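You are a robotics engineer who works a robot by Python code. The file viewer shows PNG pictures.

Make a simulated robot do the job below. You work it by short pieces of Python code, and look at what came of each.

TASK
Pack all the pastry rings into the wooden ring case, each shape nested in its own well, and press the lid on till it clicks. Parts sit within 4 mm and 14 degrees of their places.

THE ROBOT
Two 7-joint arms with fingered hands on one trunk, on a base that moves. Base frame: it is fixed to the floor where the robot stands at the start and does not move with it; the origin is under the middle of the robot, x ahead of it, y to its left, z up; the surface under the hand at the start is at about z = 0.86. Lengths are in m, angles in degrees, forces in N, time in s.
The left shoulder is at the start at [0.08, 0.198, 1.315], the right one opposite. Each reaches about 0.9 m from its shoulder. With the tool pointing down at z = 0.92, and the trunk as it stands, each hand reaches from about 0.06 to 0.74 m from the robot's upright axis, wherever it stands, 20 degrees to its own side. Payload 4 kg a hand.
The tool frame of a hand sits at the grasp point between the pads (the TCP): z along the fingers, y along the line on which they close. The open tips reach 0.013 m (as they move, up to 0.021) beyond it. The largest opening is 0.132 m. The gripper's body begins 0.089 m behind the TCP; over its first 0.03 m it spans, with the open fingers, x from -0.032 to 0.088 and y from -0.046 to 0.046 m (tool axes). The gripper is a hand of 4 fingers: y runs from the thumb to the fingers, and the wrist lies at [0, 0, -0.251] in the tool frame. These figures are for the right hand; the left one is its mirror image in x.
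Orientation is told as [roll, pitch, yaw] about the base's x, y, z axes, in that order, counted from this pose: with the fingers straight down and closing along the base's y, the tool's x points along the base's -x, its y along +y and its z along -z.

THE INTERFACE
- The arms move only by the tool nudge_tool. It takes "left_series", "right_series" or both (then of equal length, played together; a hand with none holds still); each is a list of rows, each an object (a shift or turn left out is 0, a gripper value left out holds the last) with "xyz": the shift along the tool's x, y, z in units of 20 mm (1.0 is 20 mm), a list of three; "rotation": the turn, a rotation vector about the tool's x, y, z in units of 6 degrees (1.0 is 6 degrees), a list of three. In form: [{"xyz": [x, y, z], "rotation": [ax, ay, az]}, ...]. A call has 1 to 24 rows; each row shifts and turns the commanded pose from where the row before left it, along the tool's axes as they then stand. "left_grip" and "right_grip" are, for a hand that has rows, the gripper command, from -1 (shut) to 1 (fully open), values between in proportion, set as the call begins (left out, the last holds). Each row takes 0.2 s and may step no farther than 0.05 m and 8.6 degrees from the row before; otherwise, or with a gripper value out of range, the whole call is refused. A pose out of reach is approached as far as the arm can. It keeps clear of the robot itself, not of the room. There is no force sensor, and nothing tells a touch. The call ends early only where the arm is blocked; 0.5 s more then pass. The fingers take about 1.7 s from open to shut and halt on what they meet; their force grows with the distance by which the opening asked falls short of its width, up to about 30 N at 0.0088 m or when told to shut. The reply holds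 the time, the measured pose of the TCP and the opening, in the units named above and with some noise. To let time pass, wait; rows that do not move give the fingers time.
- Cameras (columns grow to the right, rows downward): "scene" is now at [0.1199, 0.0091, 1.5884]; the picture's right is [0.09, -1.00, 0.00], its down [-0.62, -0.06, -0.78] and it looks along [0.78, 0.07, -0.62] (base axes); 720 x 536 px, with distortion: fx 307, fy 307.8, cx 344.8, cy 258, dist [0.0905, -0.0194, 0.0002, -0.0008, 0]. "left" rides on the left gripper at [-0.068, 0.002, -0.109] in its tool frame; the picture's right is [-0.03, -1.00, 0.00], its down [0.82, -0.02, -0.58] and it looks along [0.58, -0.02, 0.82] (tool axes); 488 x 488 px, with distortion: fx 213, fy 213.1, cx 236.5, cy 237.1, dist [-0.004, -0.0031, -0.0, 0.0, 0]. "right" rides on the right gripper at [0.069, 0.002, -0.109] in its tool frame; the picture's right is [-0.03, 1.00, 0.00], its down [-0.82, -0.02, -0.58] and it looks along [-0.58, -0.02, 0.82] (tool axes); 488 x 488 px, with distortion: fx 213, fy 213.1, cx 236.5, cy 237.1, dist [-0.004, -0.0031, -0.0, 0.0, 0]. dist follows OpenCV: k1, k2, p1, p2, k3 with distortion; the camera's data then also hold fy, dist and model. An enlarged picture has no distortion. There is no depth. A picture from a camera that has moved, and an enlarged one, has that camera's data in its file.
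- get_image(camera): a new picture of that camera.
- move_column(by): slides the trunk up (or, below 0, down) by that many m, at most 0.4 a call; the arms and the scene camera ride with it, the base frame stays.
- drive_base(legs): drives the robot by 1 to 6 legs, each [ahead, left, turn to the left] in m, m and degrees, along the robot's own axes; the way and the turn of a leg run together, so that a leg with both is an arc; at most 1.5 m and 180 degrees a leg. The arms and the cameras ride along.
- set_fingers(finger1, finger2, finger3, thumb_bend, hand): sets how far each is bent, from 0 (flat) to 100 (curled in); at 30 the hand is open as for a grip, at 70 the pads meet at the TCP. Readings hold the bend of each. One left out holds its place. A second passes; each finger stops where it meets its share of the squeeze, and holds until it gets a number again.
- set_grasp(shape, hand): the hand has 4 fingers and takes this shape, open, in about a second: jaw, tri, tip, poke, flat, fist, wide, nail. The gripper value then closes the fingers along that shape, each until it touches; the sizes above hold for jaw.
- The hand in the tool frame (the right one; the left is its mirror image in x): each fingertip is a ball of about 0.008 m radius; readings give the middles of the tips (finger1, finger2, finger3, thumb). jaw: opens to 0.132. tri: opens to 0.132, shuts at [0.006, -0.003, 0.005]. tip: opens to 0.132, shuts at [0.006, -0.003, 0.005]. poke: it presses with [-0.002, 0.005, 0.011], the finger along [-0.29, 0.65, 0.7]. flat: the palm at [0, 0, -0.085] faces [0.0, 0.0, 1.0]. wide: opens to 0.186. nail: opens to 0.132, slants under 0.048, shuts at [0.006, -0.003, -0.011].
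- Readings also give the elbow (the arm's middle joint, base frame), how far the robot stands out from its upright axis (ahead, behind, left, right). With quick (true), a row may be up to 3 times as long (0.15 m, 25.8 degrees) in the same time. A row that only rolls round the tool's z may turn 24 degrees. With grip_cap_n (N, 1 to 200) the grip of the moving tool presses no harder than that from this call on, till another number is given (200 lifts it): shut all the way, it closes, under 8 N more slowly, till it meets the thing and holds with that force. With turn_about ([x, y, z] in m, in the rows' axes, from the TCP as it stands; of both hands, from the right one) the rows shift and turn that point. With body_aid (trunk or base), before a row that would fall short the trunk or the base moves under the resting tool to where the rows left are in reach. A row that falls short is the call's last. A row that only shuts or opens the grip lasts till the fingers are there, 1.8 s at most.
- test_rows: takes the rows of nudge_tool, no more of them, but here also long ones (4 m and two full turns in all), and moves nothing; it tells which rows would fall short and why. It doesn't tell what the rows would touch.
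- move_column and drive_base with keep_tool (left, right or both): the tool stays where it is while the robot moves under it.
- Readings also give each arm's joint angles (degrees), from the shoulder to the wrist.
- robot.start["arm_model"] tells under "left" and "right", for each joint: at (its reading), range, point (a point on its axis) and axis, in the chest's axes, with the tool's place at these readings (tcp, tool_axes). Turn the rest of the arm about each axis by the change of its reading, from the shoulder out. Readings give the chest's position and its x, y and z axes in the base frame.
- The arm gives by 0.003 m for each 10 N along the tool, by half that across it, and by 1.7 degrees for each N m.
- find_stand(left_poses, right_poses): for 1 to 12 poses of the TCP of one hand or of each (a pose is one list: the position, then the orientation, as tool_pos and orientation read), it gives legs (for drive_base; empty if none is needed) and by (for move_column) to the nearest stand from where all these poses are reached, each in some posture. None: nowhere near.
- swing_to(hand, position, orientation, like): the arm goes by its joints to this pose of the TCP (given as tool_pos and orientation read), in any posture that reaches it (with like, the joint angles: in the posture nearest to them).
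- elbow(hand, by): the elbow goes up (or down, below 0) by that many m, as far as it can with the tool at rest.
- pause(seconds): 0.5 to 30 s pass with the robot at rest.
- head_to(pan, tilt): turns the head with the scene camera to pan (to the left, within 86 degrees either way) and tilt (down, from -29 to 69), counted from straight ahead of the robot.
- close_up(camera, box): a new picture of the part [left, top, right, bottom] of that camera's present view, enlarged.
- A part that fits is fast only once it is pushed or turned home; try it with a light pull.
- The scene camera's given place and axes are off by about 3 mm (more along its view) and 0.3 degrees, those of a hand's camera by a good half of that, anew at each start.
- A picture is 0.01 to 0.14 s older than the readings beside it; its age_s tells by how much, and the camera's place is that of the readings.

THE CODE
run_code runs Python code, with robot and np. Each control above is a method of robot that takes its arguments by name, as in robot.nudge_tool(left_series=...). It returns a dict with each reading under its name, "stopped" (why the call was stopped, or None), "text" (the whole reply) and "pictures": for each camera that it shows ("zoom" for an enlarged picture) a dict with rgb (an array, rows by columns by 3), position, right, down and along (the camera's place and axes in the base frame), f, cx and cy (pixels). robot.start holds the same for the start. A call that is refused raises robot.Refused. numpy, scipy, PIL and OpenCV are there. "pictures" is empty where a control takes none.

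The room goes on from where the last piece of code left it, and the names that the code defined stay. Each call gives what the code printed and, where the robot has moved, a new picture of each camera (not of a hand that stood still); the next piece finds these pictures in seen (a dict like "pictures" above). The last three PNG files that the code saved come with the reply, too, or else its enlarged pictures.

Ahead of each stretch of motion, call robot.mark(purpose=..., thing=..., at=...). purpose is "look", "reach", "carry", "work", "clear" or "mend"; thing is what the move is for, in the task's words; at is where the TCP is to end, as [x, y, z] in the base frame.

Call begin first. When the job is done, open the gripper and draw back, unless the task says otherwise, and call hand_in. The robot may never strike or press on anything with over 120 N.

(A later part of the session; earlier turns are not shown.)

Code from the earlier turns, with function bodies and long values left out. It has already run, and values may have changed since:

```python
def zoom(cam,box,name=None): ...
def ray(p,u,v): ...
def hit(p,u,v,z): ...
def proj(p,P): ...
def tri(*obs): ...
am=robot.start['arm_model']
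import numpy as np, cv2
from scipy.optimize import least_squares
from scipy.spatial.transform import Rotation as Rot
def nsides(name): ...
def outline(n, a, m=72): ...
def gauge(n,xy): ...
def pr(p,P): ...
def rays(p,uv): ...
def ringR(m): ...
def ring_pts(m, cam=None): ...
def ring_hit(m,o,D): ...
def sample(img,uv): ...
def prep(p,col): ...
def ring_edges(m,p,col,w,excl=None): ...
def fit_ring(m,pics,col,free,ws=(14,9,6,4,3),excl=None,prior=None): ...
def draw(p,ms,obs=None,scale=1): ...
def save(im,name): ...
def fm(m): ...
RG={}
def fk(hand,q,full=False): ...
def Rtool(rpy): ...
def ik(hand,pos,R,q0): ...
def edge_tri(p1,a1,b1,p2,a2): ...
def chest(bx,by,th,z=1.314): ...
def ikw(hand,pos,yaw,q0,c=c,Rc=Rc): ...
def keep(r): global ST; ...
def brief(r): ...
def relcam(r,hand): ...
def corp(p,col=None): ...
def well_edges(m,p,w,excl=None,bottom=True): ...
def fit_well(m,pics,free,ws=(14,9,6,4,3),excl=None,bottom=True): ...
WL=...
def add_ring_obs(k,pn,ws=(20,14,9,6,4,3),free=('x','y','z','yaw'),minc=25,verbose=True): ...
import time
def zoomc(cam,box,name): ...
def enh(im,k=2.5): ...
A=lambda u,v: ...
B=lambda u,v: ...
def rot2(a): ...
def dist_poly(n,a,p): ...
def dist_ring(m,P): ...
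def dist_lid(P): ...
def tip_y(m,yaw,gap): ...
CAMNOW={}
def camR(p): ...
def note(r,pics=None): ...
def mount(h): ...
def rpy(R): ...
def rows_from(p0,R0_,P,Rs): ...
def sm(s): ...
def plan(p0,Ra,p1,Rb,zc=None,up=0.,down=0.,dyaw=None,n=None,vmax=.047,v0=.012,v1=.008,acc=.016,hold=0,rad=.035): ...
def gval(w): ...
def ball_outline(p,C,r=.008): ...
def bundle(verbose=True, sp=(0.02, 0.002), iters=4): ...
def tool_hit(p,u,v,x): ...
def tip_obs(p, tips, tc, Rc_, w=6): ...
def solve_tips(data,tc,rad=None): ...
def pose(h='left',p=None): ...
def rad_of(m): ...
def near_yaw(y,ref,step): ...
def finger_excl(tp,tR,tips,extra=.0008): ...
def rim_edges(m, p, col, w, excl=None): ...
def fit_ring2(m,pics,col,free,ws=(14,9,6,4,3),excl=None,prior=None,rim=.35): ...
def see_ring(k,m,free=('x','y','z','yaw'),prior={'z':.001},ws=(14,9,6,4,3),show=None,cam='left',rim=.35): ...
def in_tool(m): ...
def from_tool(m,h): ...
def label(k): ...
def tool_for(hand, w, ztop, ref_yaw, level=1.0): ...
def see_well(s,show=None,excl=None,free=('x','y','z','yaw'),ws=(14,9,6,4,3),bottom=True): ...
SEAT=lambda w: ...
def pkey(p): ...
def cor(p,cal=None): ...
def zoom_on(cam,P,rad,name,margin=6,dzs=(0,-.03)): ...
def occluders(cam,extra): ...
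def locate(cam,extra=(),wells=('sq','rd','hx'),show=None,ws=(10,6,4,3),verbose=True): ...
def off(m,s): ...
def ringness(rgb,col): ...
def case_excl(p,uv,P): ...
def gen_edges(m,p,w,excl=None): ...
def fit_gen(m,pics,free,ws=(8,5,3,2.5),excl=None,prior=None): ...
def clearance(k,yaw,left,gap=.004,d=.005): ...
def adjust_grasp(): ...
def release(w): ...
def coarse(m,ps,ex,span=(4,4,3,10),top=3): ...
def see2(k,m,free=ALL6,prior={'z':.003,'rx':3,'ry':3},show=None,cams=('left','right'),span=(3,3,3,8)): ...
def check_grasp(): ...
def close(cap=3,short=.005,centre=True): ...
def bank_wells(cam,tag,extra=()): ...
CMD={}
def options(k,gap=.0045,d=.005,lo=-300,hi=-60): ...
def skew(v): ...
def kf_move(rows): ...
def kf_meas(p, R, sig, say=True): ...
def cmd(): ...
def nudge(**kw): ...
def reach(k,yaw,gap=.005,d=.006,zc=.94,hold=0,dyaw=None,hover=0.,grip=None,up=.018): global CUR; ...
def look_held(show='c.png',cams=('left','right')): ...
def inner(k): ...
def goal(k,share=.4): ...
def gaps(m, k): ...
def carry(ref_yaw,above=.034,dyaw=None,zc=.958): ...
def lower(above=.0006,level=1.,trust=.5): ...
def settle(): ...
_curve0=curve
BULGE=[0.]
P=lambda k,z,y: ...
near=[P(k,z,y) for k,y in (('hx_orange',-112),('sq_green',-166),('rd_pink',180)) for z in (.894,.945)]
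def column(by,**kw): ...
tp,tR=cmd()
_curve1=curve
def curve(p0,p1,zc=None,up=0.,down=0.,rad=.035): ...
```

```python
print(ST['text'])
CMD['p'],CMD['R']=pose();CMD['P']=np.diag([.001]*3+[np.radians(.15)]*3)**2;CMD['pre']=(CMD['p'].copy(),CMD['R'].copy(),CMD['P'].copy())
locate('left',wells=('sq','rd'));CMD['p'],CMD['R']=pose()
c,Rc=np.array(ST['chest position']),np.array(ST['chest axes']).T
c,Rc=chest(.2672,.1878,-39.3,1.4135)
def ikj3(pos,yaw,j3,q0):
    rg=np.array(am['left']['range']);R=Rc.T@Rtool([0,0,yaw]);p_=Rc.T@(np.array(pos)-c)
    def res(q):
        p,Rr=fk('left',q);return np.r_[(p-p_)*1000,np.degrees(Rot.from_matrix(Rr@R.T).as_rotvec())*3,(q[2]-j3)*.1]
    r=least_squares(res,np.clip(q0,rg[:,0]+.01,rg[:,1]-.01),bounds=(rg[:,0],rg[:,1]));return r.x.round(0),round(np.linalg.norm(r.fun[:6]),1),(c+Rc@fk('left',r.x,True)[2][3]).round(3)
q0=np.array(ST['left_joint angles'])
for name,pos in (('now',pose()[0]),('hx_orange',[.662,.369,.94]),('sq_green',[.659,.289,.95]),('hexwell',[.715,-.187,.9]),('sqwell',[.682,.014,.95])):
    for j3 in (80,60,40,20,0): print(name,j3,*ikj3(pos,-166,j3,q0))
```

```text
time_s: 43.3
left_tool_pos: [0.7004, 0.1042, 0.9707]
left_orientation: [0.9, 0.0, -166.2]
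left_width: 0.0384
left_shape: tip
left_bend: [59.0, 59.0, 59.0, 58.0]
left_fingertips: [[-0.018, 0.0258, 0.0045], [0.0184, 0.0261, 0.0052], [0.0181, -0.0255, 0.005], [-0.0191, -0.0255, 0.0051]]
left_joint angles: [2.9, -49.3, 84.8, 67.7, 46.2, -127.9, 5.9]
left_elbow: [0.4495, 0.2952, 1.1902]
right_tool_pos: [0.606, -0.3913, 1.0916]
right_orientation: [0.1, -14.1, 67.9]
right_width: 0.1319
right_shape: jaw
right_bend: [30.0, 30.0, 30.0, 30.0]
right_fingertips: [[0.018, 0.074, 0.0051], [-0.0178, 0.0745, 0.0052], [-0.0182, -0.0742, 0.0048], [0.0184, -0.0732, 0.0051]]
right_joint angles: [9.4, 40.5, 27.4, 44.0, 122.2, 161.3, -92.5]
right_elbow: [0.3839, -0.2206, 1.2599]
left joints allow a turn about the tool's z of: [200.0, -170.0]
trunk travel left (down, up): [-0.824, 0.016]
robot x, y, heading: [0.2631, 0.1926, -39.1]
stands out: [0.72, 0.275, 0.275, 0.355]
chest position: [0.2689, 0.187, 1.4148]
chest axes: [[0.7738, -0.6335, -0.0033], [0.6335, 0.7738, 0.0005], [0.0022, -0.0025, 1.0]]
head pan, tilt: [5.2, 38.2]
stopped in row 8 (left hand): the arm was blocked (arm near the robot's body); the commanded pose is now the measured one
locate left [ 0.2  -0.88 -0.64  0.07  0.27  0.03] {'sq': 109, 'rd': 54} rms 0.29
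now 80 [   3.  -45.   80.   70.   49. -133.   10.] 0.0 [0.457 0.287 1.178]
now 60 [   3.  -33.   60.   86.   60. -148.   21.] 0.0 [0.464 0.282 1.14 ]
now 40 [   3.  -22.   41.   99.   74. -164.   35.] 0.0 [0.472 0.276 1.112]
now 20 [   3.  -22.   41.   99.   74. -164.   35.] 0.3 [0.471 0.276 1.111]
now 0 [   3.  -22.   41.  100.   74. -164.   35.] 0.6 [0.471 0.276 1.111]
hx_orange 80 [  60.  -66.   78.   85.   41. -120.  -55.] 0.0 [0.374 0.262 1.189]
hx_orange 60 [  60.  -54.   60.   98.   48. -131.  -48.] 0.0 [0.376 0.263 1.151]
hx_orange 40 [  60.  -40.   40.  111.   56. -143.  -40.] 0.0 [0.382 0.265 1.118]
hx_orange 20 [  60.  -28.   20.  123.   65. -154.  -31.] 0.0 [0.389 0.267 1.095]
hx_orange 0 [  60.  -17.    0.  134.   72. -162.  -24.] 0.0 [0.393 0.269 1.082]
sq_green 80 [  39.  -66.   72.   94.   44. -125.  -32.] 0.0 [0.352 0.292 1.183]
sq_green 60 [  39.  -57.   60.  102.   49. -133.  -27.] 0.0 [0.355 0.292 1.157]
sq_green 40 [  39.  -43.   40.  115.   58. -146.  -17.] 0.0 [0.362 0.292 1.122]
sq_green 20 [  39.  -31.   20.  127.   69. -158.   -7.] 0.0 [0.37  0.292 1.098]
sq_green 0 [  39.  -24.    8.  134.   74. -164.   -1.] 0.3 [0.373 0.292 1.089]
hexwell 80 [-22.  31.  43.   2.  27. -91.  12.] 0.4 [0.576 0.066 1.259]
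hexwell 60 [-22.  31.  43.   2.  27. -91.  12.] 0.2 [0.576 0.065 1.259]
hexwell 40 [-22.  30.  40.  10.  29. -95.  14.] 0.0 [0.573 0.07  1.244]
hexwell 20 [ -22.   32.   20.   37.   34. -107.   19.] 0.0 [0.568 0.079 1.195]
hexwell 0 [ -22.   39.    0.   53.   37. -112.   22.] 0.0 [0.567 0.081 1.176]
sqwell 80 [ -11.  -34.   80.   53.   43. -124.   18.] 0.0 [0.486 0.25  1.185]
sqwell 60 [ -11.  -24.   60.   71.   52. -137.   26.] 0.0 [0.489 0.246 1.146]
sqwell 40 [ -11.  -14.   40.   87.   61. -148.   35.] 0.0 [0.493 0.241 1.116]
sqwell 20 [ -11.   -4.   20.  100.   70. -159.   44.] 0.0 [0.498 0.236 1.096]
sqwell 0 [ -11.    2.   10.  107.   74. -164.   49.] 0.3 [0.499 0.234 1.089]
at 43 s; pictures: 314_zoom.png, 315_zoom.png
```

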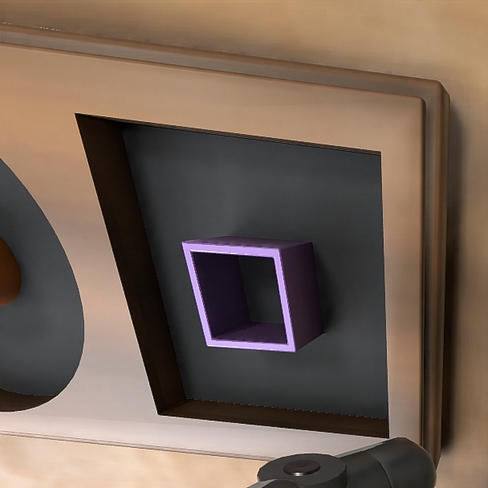

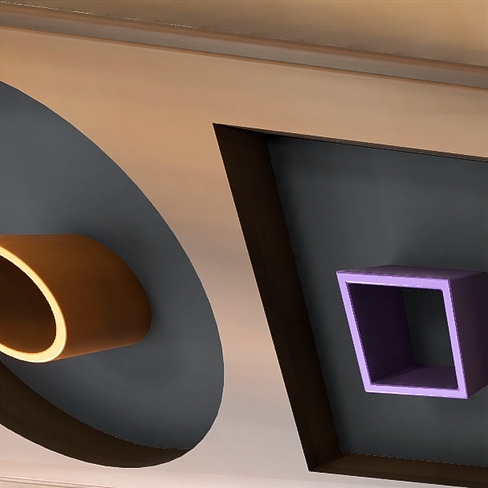

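```python
def elbow(by):
    r=keep(robot.elbow(hand='left',by=by));note(r,{'left':robot.get_image(camera='left')['pictures']['left']});p,R=pose()
    CMD['P']=CMD['P']+np.diag([.0005]*3+[np.radians(.05)]*3)**2;CMD['pre']=(CMD['p'].copy(),CMD['R'].copy(),CMD['P'].copy());kf_meas((p+np.array(r['left_tool_pos']))/2,R,.0012)
    print(r['time_s'],r['stopped'],r['left_tool_pos'],r['left_joint angles'],r['left_elbow']);return r
m=RG['hx_orange'];robot.mark(purpose='mend',thing='orange hexagon ring',at=[m['x'],m['y'],.894])
r=elbow(-.075)
tp,tR=cmd()
for b in (0,.03,.05):
    BULGE[0]=b;rows=plan(tp,tR,[m['x'],m['y'],.894],Rtool([0,0,-112]),zc=.93,up=0,down=.021)
    print(b,len(rows),robot.test_rows(left_series=rows)['text'].split('\n')[0][:230])
```

```text
innov [-1.1 -0.2  1.3] [-0.27 -0.29 -0.21]
44.4 None [0.7, 0.1056, 0.9733] [2.9, -48.2, 83.0, 69.7, 47.6, -130.1, 7.2] [0.454, 0.2891, 1.1836]
0 10 every row is in reach
0.03 10 every row is in reach
0.05 10 every row is in reach
at 44 s; pictures: scene
```

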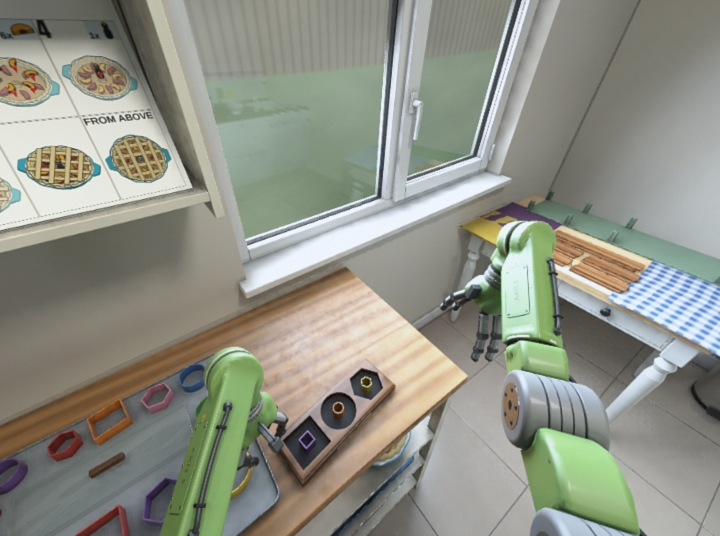

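```python
print(ST['text'])
```

```text
time_s: 44.4
left_tool_pos: [0.7, 0.1056, 0.9733]
left_orientation: [1.1, 0.2, -166.2]
left_width: 0.0384
left_shape: tip
left_bend: [59.0, 59.0, 59.0, 58.0]
left_fingertips: [[-0.018, 0.0258, 0.0045], [0.0184, 0.0261, 0.0052], [0.0181, -0.0255, 0.005], [-0.0191, -0.0255, 0.0051]]
left_joint angles: [2.9, -48.2, 83.0, 69.7, 47.6, -130.1, 7.2]
left_elbow: [0.454, 0.2891, 1.1836]
right_tool_pos: [0.6055, -0.3896, 1.0916]
right_orientation: [0.0, -14.1, 67.9]
right_width: 0.1319
right_shape: jaw
right_bend: [30.0, 30.0, 30.0, 30.0]
right_fingertips: [[0.018, 0.074, 0.0051], [-0.0178, 0.0745, 0.0052], [-0.0182, -0.0742, 0.0048], [0.0184, -0.0732, 0.0051]]
right_joint angles: [9.4, 39.9, 29.4, 42.5, 122.5, 161.0, -92.3]
right_elbow: [0.3861, -0.2218, 1.2562]
trunk travel left (down, up): [-0.824, 0.016]
robot x, y, heading: [0.2631, 0.1925, -39.1]
stands out: [0.719, 0.275, 0.275, 0.354]
chest position: [0.2668, 0.1881, 1.4123]
chest axes: [[0.7737, -0.6335, -0.0021], [0.6335, 0.7737, 0.0002], [0.0015, -0.0015, 1.0]]
head pan, tilt: [5.2, 38.2]
at 44 s; pictures: none, as the robot has not moved
```

```python
m=RG['hx_orange'];yaw=m['yaw']-120;q0=np.array(ST['left_joint angles'])
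for z in (.93,.945):
  for j3 in (10,0,-10):
    q1,e,el=ikj3([m['x'],m['y'],z],yaw,j3,np.array([60,-20,5,130,70,-160,20.]));path=[]
    for s in np.linspace(0,1,9):
        p_,R_,pts=fk('left',q0+s*(q1-q0),True);path.append(np.r_[c+Rc@p_,np.degrees(np.arccos(-(Rc@R_)[2,2])),pts[2][:2]])
    path=np.array(path);print(z,q1,e,'z',path[:,2].round(3),'tilt',path[:,3].round(0).max(),'j3 y',path[:,5].round(3).min())
```

```text
0.93 [  60.  -23.   10.  127.   64. -152.   21.] 0.0 z [0.976 0.963 0.952 0.943 0.935 0.93  0.927 0.927 0.928] tilt 1.0 j3 y 0.138
0.93 [  60.  -18.    0.  133.   66. -155.   23.] 0.0 z [0.976 0.961 0.949 0.939 0.931 0.926 0.924 0.925 0.929] tilt 1.0 j3 y 0.145
0.93 [  60.  -12.  -10.  138.   67. -156.   24.] 0.0 z [0.976 0.959 0.946 0.935 0.927 0.923 0.922 0.925 0.931] tilt 1.0 j3 y 0.151
0.945 [  60.  -22.   10.  130.   73. -162.   30.] 0.0 z [0.976 0.966 0.957 0.95  0.946 0.943 0.942 0.944 0.947] tilt 2.0 j3 y 0.139
0.945 [  60.  -20.    5.  132.   74. -164.   32.] 0.2 z [0.976 0.964 0.954 0.946 0.94  0.936 0.935 0.936 0.94 ] tilt 2.0 j3 y 0.142
code58:7: RuntimeWarning: invalid value encountered in arccos
  p_,R_,pts=fk('left',q0+s*(q1-q0),True);path.append(np.r_[c+Rc@p_,np.degrees(np.arccos(-(Rc@R_)[2,2])),pts[2][:2]])
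0.945 [  60.  -18.    3.  133.   74. -164.   32.] 0.7 z [0.976 0.964 0.954 0.946 0.941 0.938 0.937 0.939 0.943] tilt nan j3 y 0.145
at 44 s; pictures: none, as the robot has not moved
```

```python
def swing(pos,yaw,like):
    r=keep(robot.swing_to(hand='left',position=[float(v) for v in pos],orientation=[0.,0.,float((yaw+180)%360-180)],like=[float(v) for v in like]))
    note(r,{'left':robot.get_image(camera='left')['pictures']['left']});p,R=pose()
    CMD['p']=np.array(pos,float);CMD['R']=Rtool([0,0,yaw]);CMD['P']=np.diag([.0012]*3+[np.radians(.1)]*3)**2;CMD['pre']=(CMD['p'].copy(),CMD['R'].copy(),CMD['P'].copy());CMD['moved']=True
    kf_meas((p+np.array(r['left_tool_pos']))/2,R,.0012);print(r['time_s'],r['stopped'],r['left_tool_pos'],r['left_orientation'],r['left_joint angles']);return r
q1,e,el=ikj3([m['x'],m['y'],.935],yaw,2,np.array([60,-20,5,130,70,-160,20.]))
robot.mark(purpose='reach',thing=label('hx_orange'),at=[m['x'],m['y'],.894])
r=swing([m['x'],m['y'],.935],yaw,q1)
h=check_grasp()
```

```text
innov [  20.  -297.9   26.7] [-12.81  -3.18 -60.78]
45.8 stopped (left hand): the arm was blocked (arm near the robot's body); the commanded pose is now the measured one [0.6809, 0.0717, 0.9623] [11.6, -5.1, -173.9] [5.1, -47.6, 77.4, 74.3, 55.8, -124.4, -3.1]
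Traceback (most recent call last):
  File "code59", line 10, in <module>
    h=check_grasp()
TypeError: argument of type 'NoneType' is not iterable
at 46 s; pictures: scene, left
```

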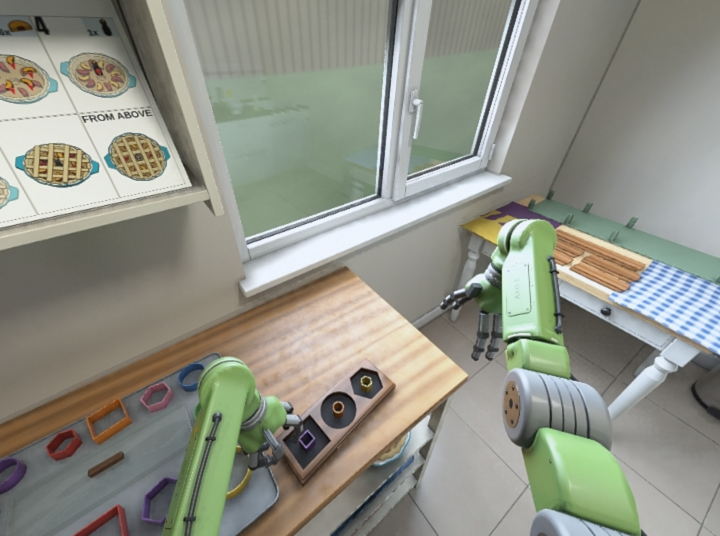

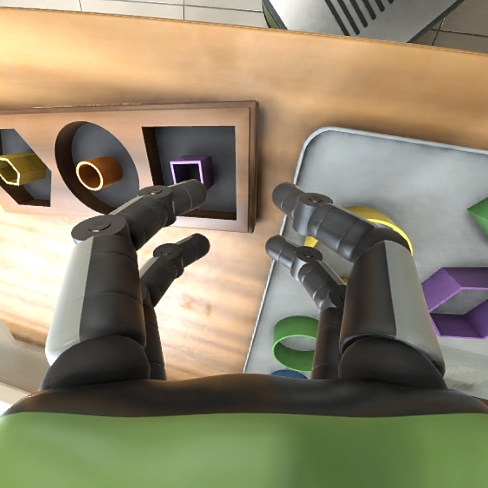

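```python
print(ST['text'])
CMD['p'],CMD['R']=pose()
robot.mark(purpose='look',thing='left arm and ring tray',at=CMD['p'].tolist())
r=keep(robot.head_to(pan=55,tilt=69));print(r['left_joint angles'],r['left_tool_pos'],r['left_orientation'])
```

```text
time_s: 45.8
left_tool_pos: [0.6809, 0.0717, 0.9623]
left_orientation: [11.6, -5.1, -173.9]
left_width: 0.0384
left_shape: tip
left_bend: [59.0, 59.0, 59.0, 58.0]
left_fingertips: [[-0.018, 0.0258, 0.0045], [0.0184, 0.0261, 0.0052], [0.0181, -0.0255, 0.005], [-0.0191, -0.0255, 0.0051]]
left_joint angles: [5.1, -47.6, 77.4, 74.3, 55.8, -124.4, -3.1]
left_elbow: [0.4444, 0.2984, 1.1658]
right_tool_pos: [0.6058, -0.3899, 1.0913]
right_orientation: [0.1, -14.1, 67.9]
right_width: 0.1319
right_shape: jaw
right_bend: [30.0, 30.0, 30.0, 30.0]
right_fingertips: [[0.018, 0.074, 0.0051], [-0.0178, 0.0745, 0.0052], [-0.0182, -0.0742, 0.0048], [0.0184, -0.0732, 0.0051]]
right_joint angles: [9.4, 39.6, 31.4, 40.7, 123.0, 160.5, -91.8]
right_elbow: [0.3845, -0.2209, 1.2571]
trunk travel left (down, up): [-0.818, 0.022]
robot x, y, heading: [0.2631, 0.1925, -39.1]
stands out: [0.719, 0.275, 0.287, 0.354]
chest position: [0.2675, 0.1881, 1.4087]
chest axes: [[0.7737, -0.6335, -0.0025], [0.6335, 0.7737, 0.0003], [0.0017, -0.0018, 1.0]]
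head pan, tilt: [5.2, 38.2]
stopped (left hand): the arm was blocked (arm near the robot's body); the commanded pose is now the measured one
[5.2, -47.6, 77.4, 74.3, 55.7, -124.4, -3.2] [0.6815, 0.0722, 0.9607] [11.6, -5.1, -173.9]
at 47 s; pictures: scene
```

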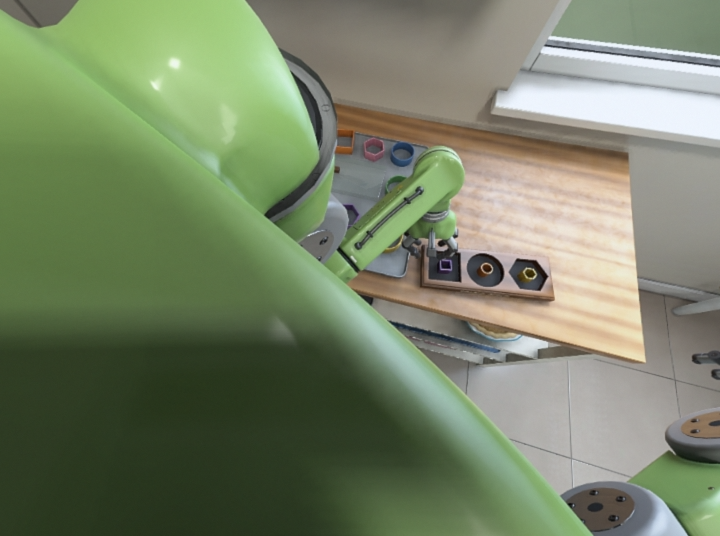

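```python
def shoulder():
    return (np.array(ST['chest position'])+np.array(ST['chest axes']).T@np.array([.0765,.1963,0]))[:2]
RMIN=.43
def curve(p0,p1,zc=None,up=0.,down=0.,rad=.035):
    p0=np.array(p0,float);p1=np.array(p1,float)
    if zc is None: return _curve0(p0,p1)
    sh=shoulder();pol=lambda p:(np.linalg.norm(p[:2]-sh),np.arctan2(*(p[:2]-sh)[::-1]));(r0,a0),(r1,a1)=pol(p0),pol(p1)
    def ctl(r,a,f):
        rs=pol(p0+(p1-p0)*f)[0]
        return [max(rs,RMIN+(RMIN-r)*.6 if r<RMIN else RMIN),a0+(a1-a0)*(f if r>=RMIN else (0 if f<.5 else 1))]
    C=np.array([[r0,a0],ctl(r0,a0,1/3),ctl(r1,a1,2/3),[r1,a1]]);t=np.linspace(0,1,300)[:,None]
    B=(1-t)**3*C[0]+3*t*(1-t)**2*C[1]+3*t*t*(1-t)*C[2]+t**3*C[3];XY=sh+B[:,:1]*np.c_[np.cos(B[:,1]),np.sin(B[:,1])]
    L=np.r_[0,np.cumsum(np.linalg.norm(np.diff(XY,axis=0),axis=1))];hi=max(0,p0[2]-zc)
    P,S=_curve0([0,0,p0[2]-hi],[L[-1],0,p1[2]],zc,0 if hi else up,down,rad)
    return np.c_[np.interp(S*L[-1],L,XY[:,0]),np.interp(S*L[-1],L,XY[:,1]),P[:,2]+hi*(1-S)],S
def polar_report(rows):
    p,R=cmd();sh=shoulder();hd=np.degrees(np.arctan2(ST['chest axes'][1][0],ST['chest axes'][0][0]));o=[]
    hd=ST['robot x, y, heading'][2]
    for row in rows:
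        p=p+R@np.array(row['xyz'])*.02;R=R@Rot.from_rotvec(np.radians(np.array(row.get('rotation',[0,0,0]))*6.)).as_matrix()
        o.append('%.2f/%.0f/%.0f'%(np.linalg.norm(p[:2]-sh),np.degrees(np.arctan2(*(p[:2]-sh)[::-1]))-hd,p[2]*1000))
    return ' '.join(o)
CAMNOW['left']=robot.get_image(camera='left')['pictures']['left']
locate('left');CMD['p'],CMD['R']=pose();CMD['P']=np.diag([.001]*3+[np.radians(.2)]*3)**2;print(rpy(CMD['R']))
options('sq_blue',gap=.004,d=.005)
m=RG['sq_blue'];tp,tR=cmd();rows=plan(tp,tR,[m['x'],m['y'],.915],Rtool([0,0,m['yaw']-225]),zc=.945,up=0,down=.004);print(len(rows),polar_report(rows));print(robot.test_rows(left_series=rows)['text'][:100])
```

```text
locate left [ 1.77 -0.75 -0.    0.1   0.11  0.01] {'sq': 78, 'rd': 72, 'hx': 62} rms 0.18
[  11.549    -5.0558 -173.8869]
sq_blue 19 -281 flat 6 | -236 corner 3(lid) | -191 flat -2(lid) | -146 corner 0(lid) | -101 flat 6
18 0.34/-4/961 0.37/-2/960 0.40/2/959 0.42/8/958 0.44/13/957 0.44/19/956 0.45/25/955 0.45/30/954 0.46/36/952 0.46/42/951 0.47/47/950 0.47/53/949 0.47/58/948 0.48/64/947 0.49/69/946 0.50/72/940 0.50/74/927 0.50/75/915
every row is in reach
left fingertips at the last pose, as now bent (base frame): [[0.828, 0.583, 0.
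at 47 s; pictures: scene, 328_zoom.png, 329_zoom.png, 330_zoom.png
```

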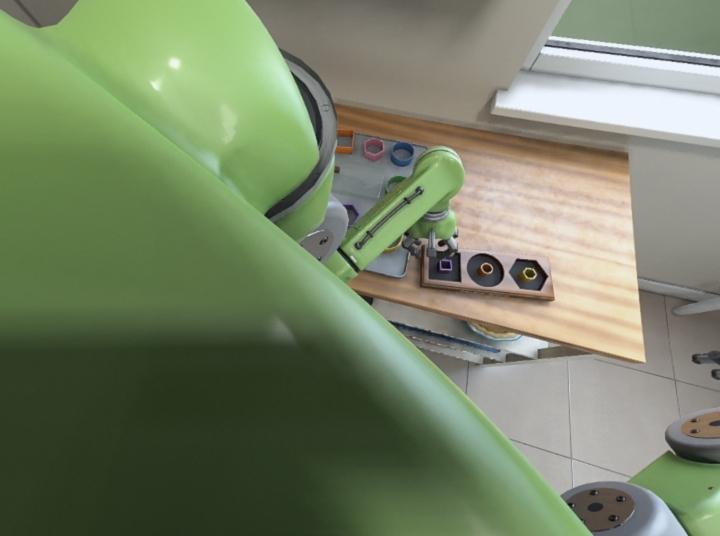

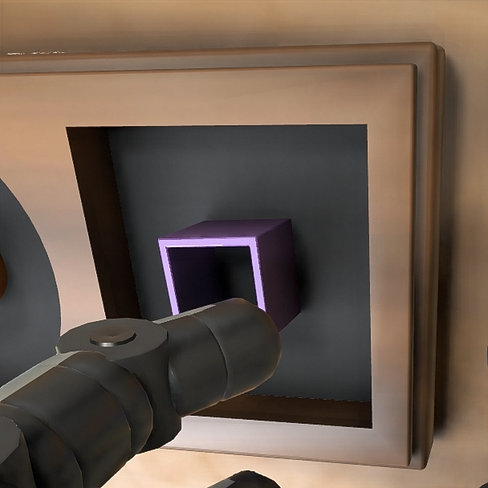

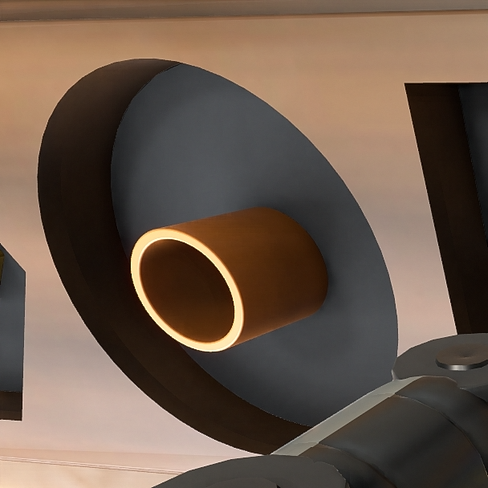

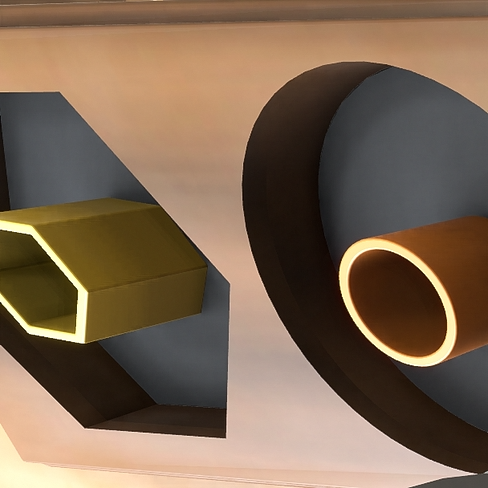

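```python
def check_grasp():
    k=CUR['k'];mm=see2(k,RG[k],free=('x','y','z','yaw'),prior={'z':.002},show='a.png',cams=('left',),span=(4,4,3,4));CUR['m']=mm;h=in_tool(mm)
    e=(rpy(pose()[1])[2]-CUR['yaw']-(mm['yaw']-RG[k]['yaw'])+180)%360-180
    print('ring in tool',(h[0]*1000).round(1),'yaw err %.1f'%e,'rms %.2f n %d/%d'%(mm['rms'],mm['cnt'],mm['of']));return h[0]
def descend(trust=.3):
    k=CUR['k'];mm=CUR['m'];m=RG[k];tp,tR=pose();sh=np.array([m[f]-mm[f] for f in 'xyz']);cp,cR=cmd()
    tp=tp+sh;tp=tp+trust*(cp-tp);tgt=np.array([m['x'],m['y'],m['z']-CUR['d']+.005])
    nudge(left_series=plan(tp,cR,tgt,Rtool([0,0,CUR['yaw']+mm['yaw']-m['yaw']]),v1=.004,acc=.01))
    h=check_grasp();tp,tR=pose();kf_meas(tp+np.array([m[f]-CUR['m'][f] for f in 'xyz']),tR,.001);return h
h=reach('sq_blue',RG['sq_blue']['yaw']-225,gap=.004,d=.005,hover=.02,zc=.945)
```

```text
sq_blue clearance 2.6 to lid, contact 24.0 open 35.2
t=51.9  L [859.7 584.5 913.3] [ -0.19   0.04 124.32] w=34.3 j7 -140.5
ring in tool [ 0.2  1.4 18.9] yaw err 0.2 rms 0.60 n 163/202
   innov [ 1.   0.9 -1.1] [ 0.07 -0.18 -0.02]
at 52 s; pictures: scene, left, a.png
```

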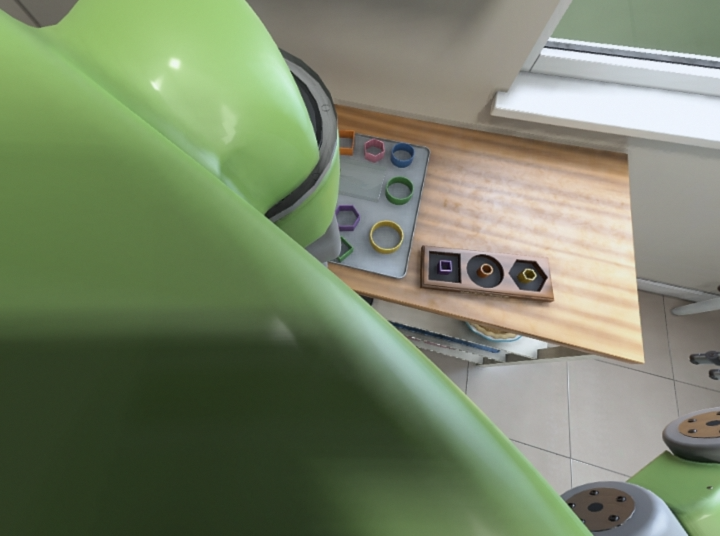

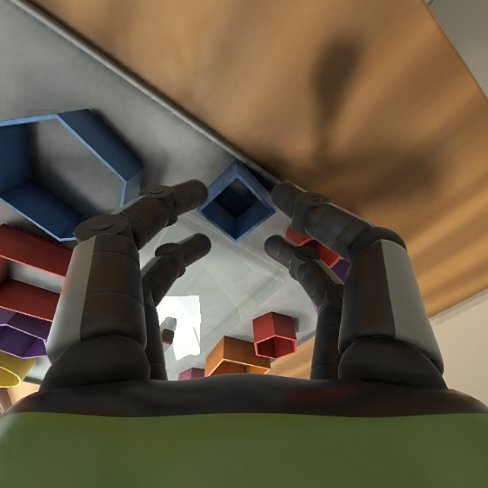

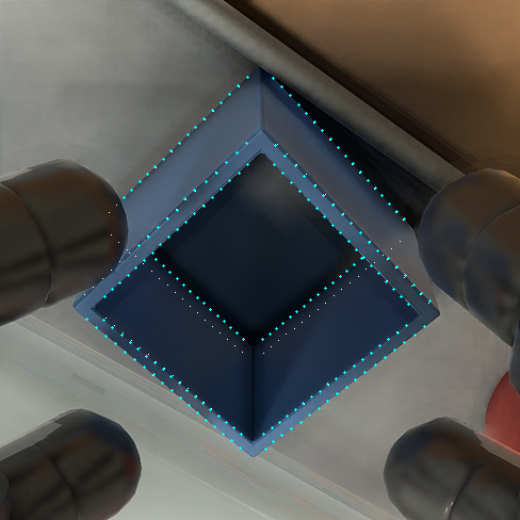

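```python
h=descend()
if np.abs(h[:2]).max()<.003 and abs(h[2])<.003: close()
```

```text
t=52.6  L [858.4 583.  896.5] [  0.01   0.06 124.43] w=34.3 j7 -143.2
ring in tool [ 0.2 -0.6  2.2] yaw err 0.2 rms 0.64 n 170/208
   innov [-0.4  0.2  2. ] [-0.06 -0.02  0.28]
t=53.5  L [859.9 582.3 894.8] [ -0.22  -0.01 124.36] w=21.6 j7 -143.5
tips [ 18.6   5.6  19.6   4.1 -19.    4.8 -16.5   5.4]
held [ 0.7  0.4 -2.2] x=859.9 y=581.4 z=897.0 a=18.9 h=29.7 t=2.1 yaw=-11.2 rx=0.4 ry=0.2 rms=0.59 n=152/187
at 53 s; pictures: scene, left, a.png
```

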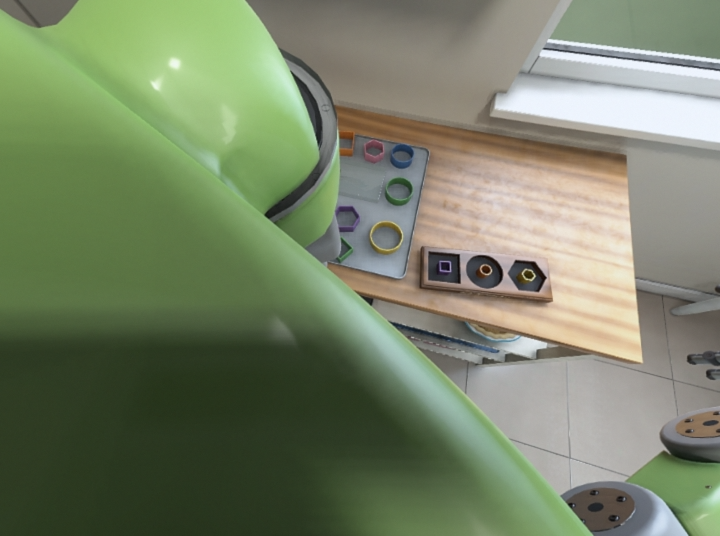

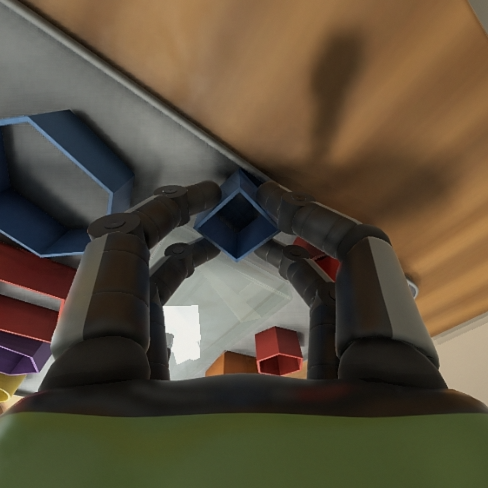

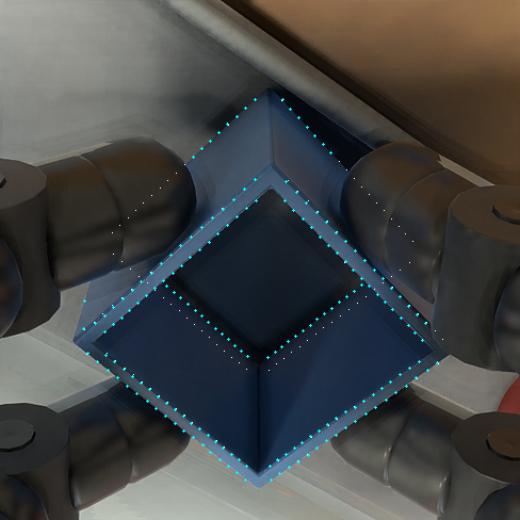

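```python
def nudge(**kw):
    kf_move(kw.get('left_series',[]))
    r=keep(robot.nudge_tool(**kw));p0=robot.get_image(camera='left')['pictures']['left']['position'];time.sleep(.8)
    pics={h:robot.get_image(camera=h)['pictures'][h] for h in ('left','right') if h+'_series' in kw}
    note(r,pics);p,R=pose('left')
    print('t=%.1f'%r['time_s'],'STOPPED '+str(r['stopped']) if r['stopped'] else '','L',(p*1000).round(1),rpy(R).round(2),'w=%.1f'%(r['left_width']*1000),'j',r['left_joint angles'],'settled',((pics['left']['position']-p0)*1000).round(1))
    if r['stopped']: CMD['p'],CMD['R']=p,R;CMD['P']=np.diag([.001]*3+[np.radians(.2)]*3)**2;CMD['pre']=(p,R,CMD['P'])
    elif CMD['moved']: kf_meas((p+np.array(r['left_tool_pos']))/2,R,.0012,say=False)
    return r
k='sq_blue';w=goal(k);tp,tR=cmd();tgt,Rt=tool_for(CUR['hand'],w,SEAT(w)+.034,-215,level=0)
rows=plan(tp,tR,tgt,Rt,zc=.958,up=.033,down=.010,v0=.008,v1=.003);print(len(rows),polar_report(rows))
mm=carry(-215)
```

```text
20 0.50/74/909 0.50/74/939 0.49/70/956 0.48/65/958 0.47/59/958 0.47/54/958 0.46/48/958 0.46/43/958 0.46/37/958 0.45/31/958 0.45/25/958 0.44/20/958 0.44/14/958 0.43/8/958 0.43/2/958 0.41/-4/958 0.40/-9/957 0.37/-11/952 0.36/-11/938 0.36/-11/930
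t=58.1  L [679.1  12.1 930.4] [ -0.13   0.02 145.68] w=18.8 j [-11.7, -30.3, 70.7, 59.6, 43.3, -124.1, -30.0] settled [0. 0. 0.]
tips [ 16.7   4.5  18.2   5.  -17.3   4.4 -16.3   4.8]
locate left [ 0.56  0.46  0.33  0.02 -0.13  0.01] {'sq': 30, 'rd': 20, 'hx': 0} rms 0.13
   innov [-1.4 -2.5  0.1] [ 0.03 -0.02 -0.21]
sq_blue off top (-2.0,-2.6) bottom (-1.8,-2.4) above floor 33.8 yaw 0.5 tilt (0.3,-0.3) rms 0.48 n 228/287 in tool [ 0.6  0.4 -2. ]
room inner/well (np.float64(0.6), np.float64(19.7))
at 58 s; pictures: scene, left, c.png
```

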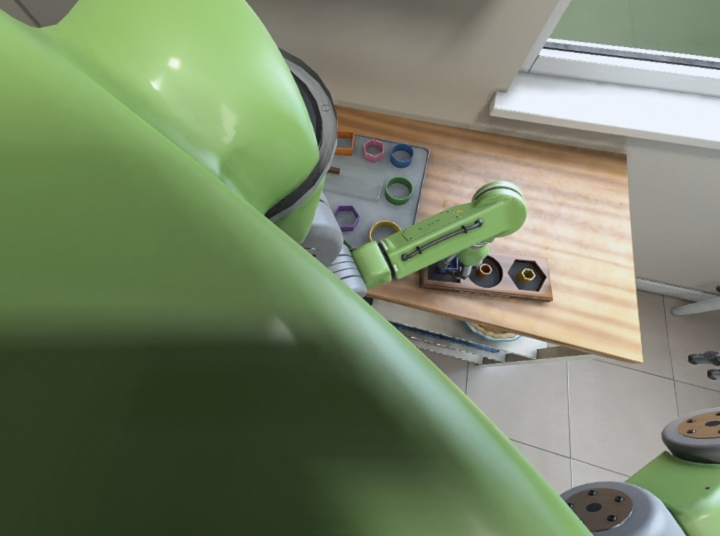

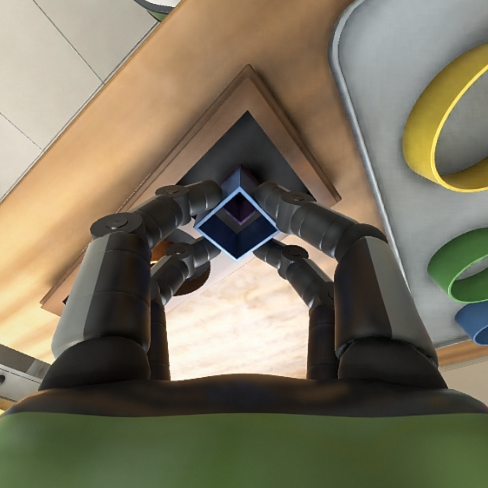

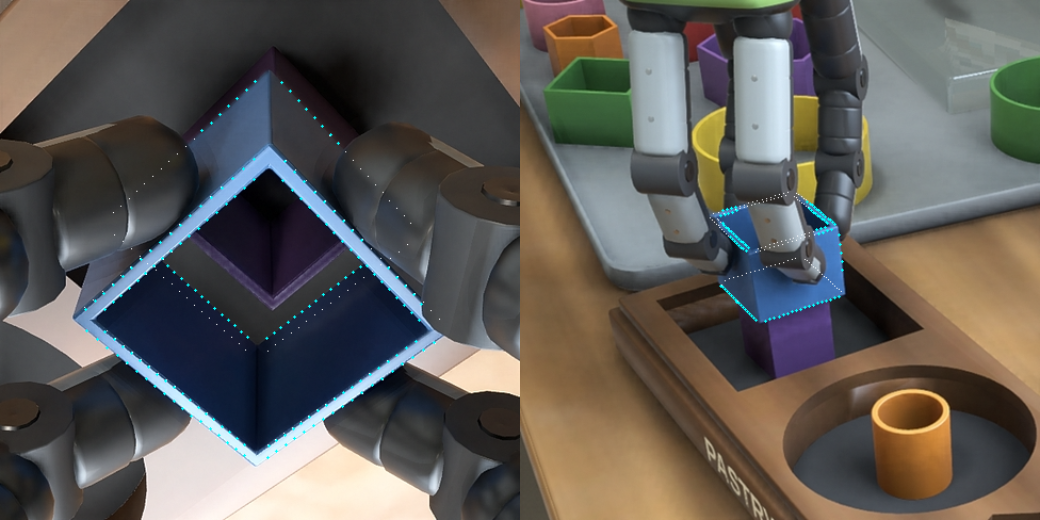

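```python
print((cmd()[0]-pose()[0])*1000);mm=lower(trust=.8)
```

```text
[ 0.5487  1.3196 -0.0606]
t=61.0  L [680.7  14.7 896.3] [  0.31   0.12 145.91] w=18.9 j [-11.0, -28.4, 65.2, 59.0, 39.8, -117.5, -34.3] settled [0. 0. 0.]
locate left [ 0.69  0.78 -0.3   0.18 -0.03  0.07] {'sq': 35, 'rd': 27, 'hx': 0} rms 0.12
   innov [-0.2  0.5 -0.3] [ 0.08 -0.04 -0.1 ]
sq_blue off top (-0.5,0.3) bottom (-0.7,0.5) above floor 0.2 yaw 0.9 tilt (0.4,0.3) rms 0.61 n 193/246 in tool [ 0.8  0.6 -1.9]
room inner/well (np.float64(1.9), np.float64(21.2))
at 61 s; pictures: scene, left, c.png
```

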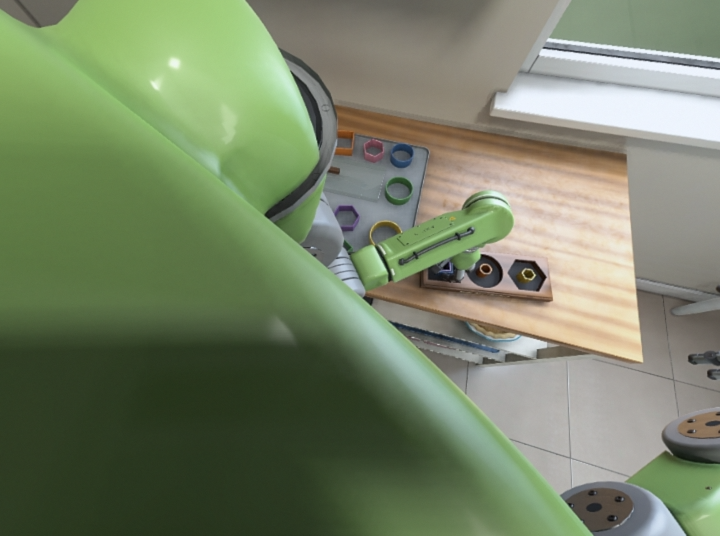

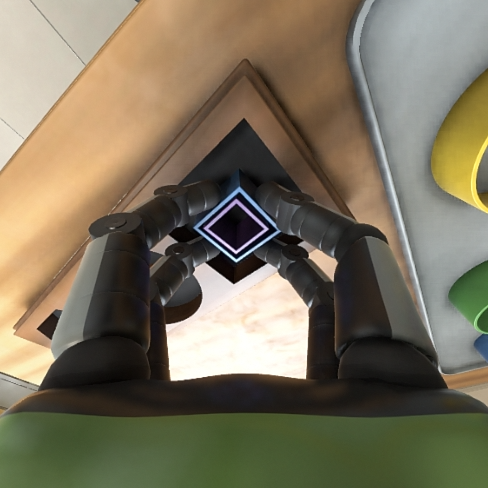

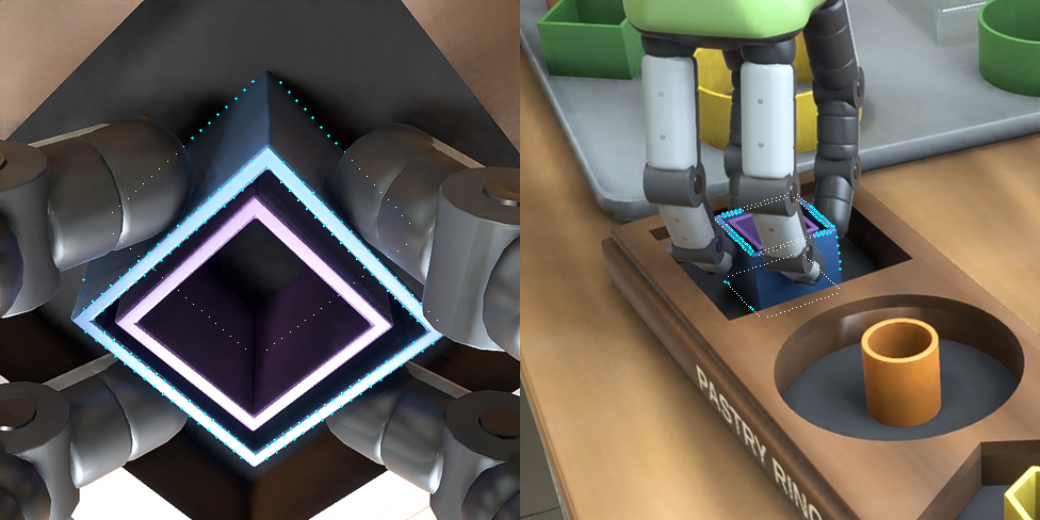

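```python
mm=release(.033)
import shutil;shutil.copy('c.png','d.png')
if mm['cnt']>.55*mm['of'] and abs(mm['z']-SEAT(WL['sq']))<.0015:
    h=reach('rd_red',-180,gap=.0045,d=.006)
```

```text
t=62.1  L [681.7  14.7 895.3] [  0.36   0.07 145.84] w=32.9 j [-10.9, -28.3, 65.1, 58.9, 39.7, -117.4, -34.4] settled [0. 0. 0.]
PLACED sq_blue off top (-0.2,0.5) bottom (-0.4,0.8) above floor 0.2 yaw 1.3 tilt (0.5,0.3) rms 0.48 n 215/271
   inner sq_purple off top (-1.1,-0.3) bottom (-1.1,-0.3) above floor 0.0 yaw 2.0 tilt (0.0,0.0) rms 0.95 n 93/165
rd_red clearance 6.9 to lid, contact 23.8 open 35.4
t=67.3  L [932.1 589.3 892.1] [ -0.07   0.2  179.85] w=34.3 j [71.2, 37.9, 20.1, 23.8, 30.0, -97.9, -92.2] settled [0. 0. 0.]
ring in tool [-0.4  0.7 -3.4] yaw err -0.1 rms 0.43 n 197/214
   innov [ 0.4  0.7 -2.4] [ 0.07 -0.2  -0.15]
at 67 s; pictures: scene, left, c.png, d.png, a.png
```

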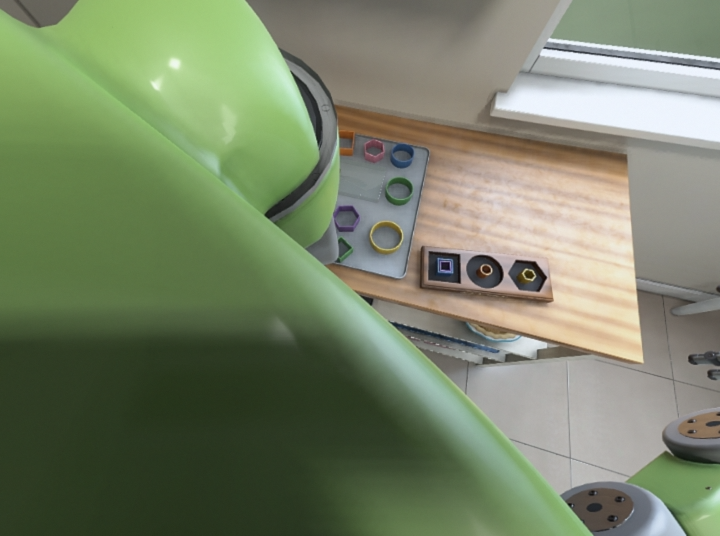

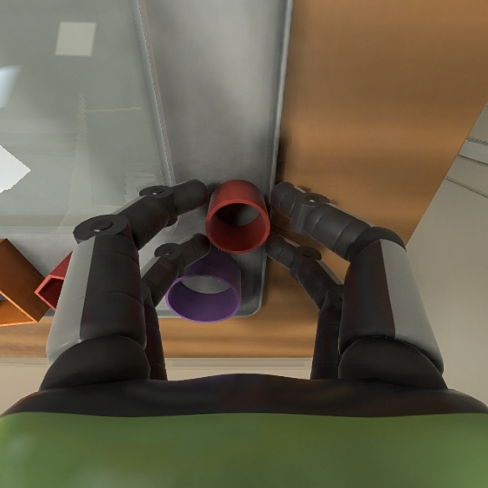

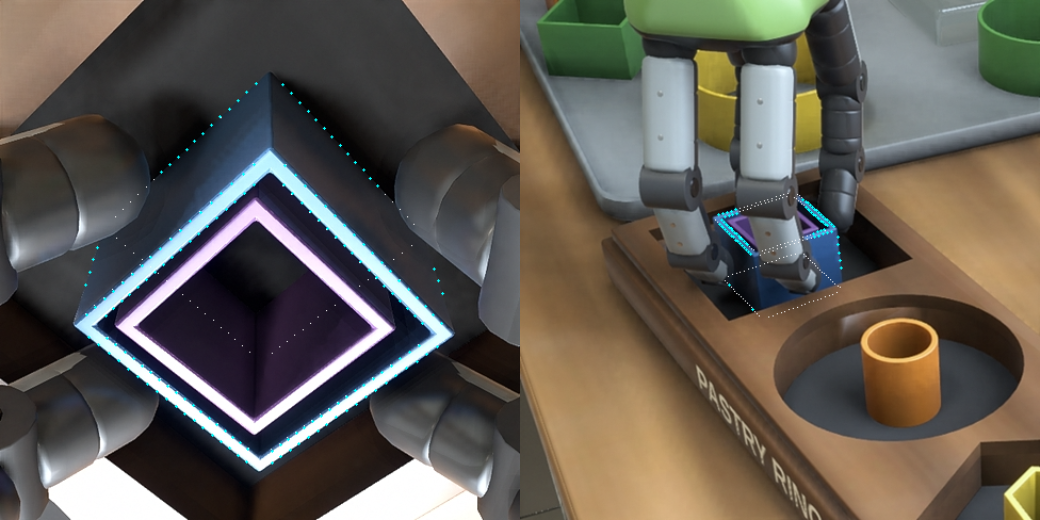

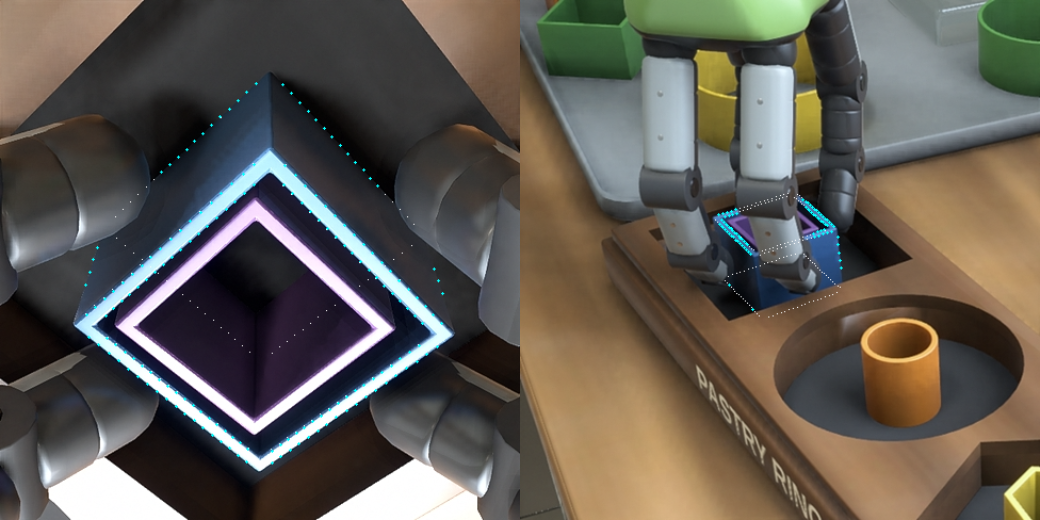

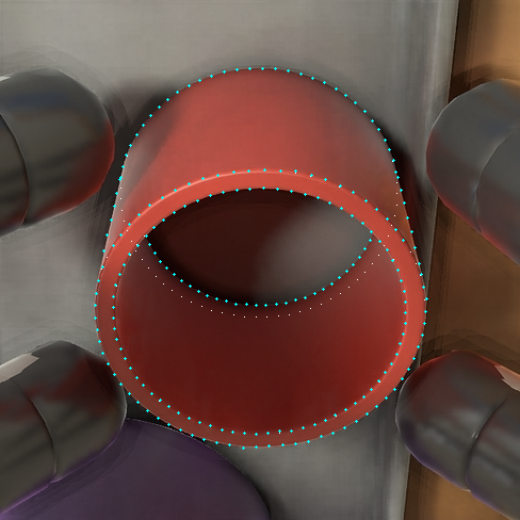

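```python
close(centre=False)
if CUR['m']['cnt']>.6*CUR['m']['of'] and np.abs(CUR['hand'][0][:2]).max()<.003: mm=carry(-205)
```

```text
t=68.4  L [931.5 589.  892.2] [ -0.06   0.18 179.86] w=20.1 j [71.2, 37.5, 20.5, 23.9, 30.1, -98.1, -92.0] settled [0. 0. 0.]
tips [ 18.2   4.7  18.    5.2 -17.4   5.  -17.    6. ]
held [ 0.6  0.5 -3.6] x=932.2 y=588.4 z=895.8 a=18.9 h=29.7 t=2.1 yaw=0.0 rx=0.2 ry=0.0 rms=0.39 n=169/191
t=73.7  L [698.5 -82.3 930.7] [  0.16  -0.01 155.01] w=20.8 j [-17.4, -8.0, 65.9, 37.6, 39.4, -117.1, -19.0] settled [0. 0. 0.]
tips [ 17.2   4.7  18.    5.2 -17.2   4.  -16.4   5. ]
locate left [-0.48 -0.31  0.13  0.1   0.14  0.06] {'sq': 107, 'rd': 44, 'hx': 0} rms 0.27
   innov [-0.4  2.6  1.4] [0.03 0.11 0.05]
rd_red off top (0.3,2.6) bottom (0.2,2.8) above floor 35.8 yaw 0.0 tilt (0.4,0.1) rms 0.59 n 190/262 in tool [ 0.9  0.5 -4.1]
room inner/well (np.float64(0.1), np.float64(24.2))
at 74 s; pictures: scene, left, a.png, c.png
```

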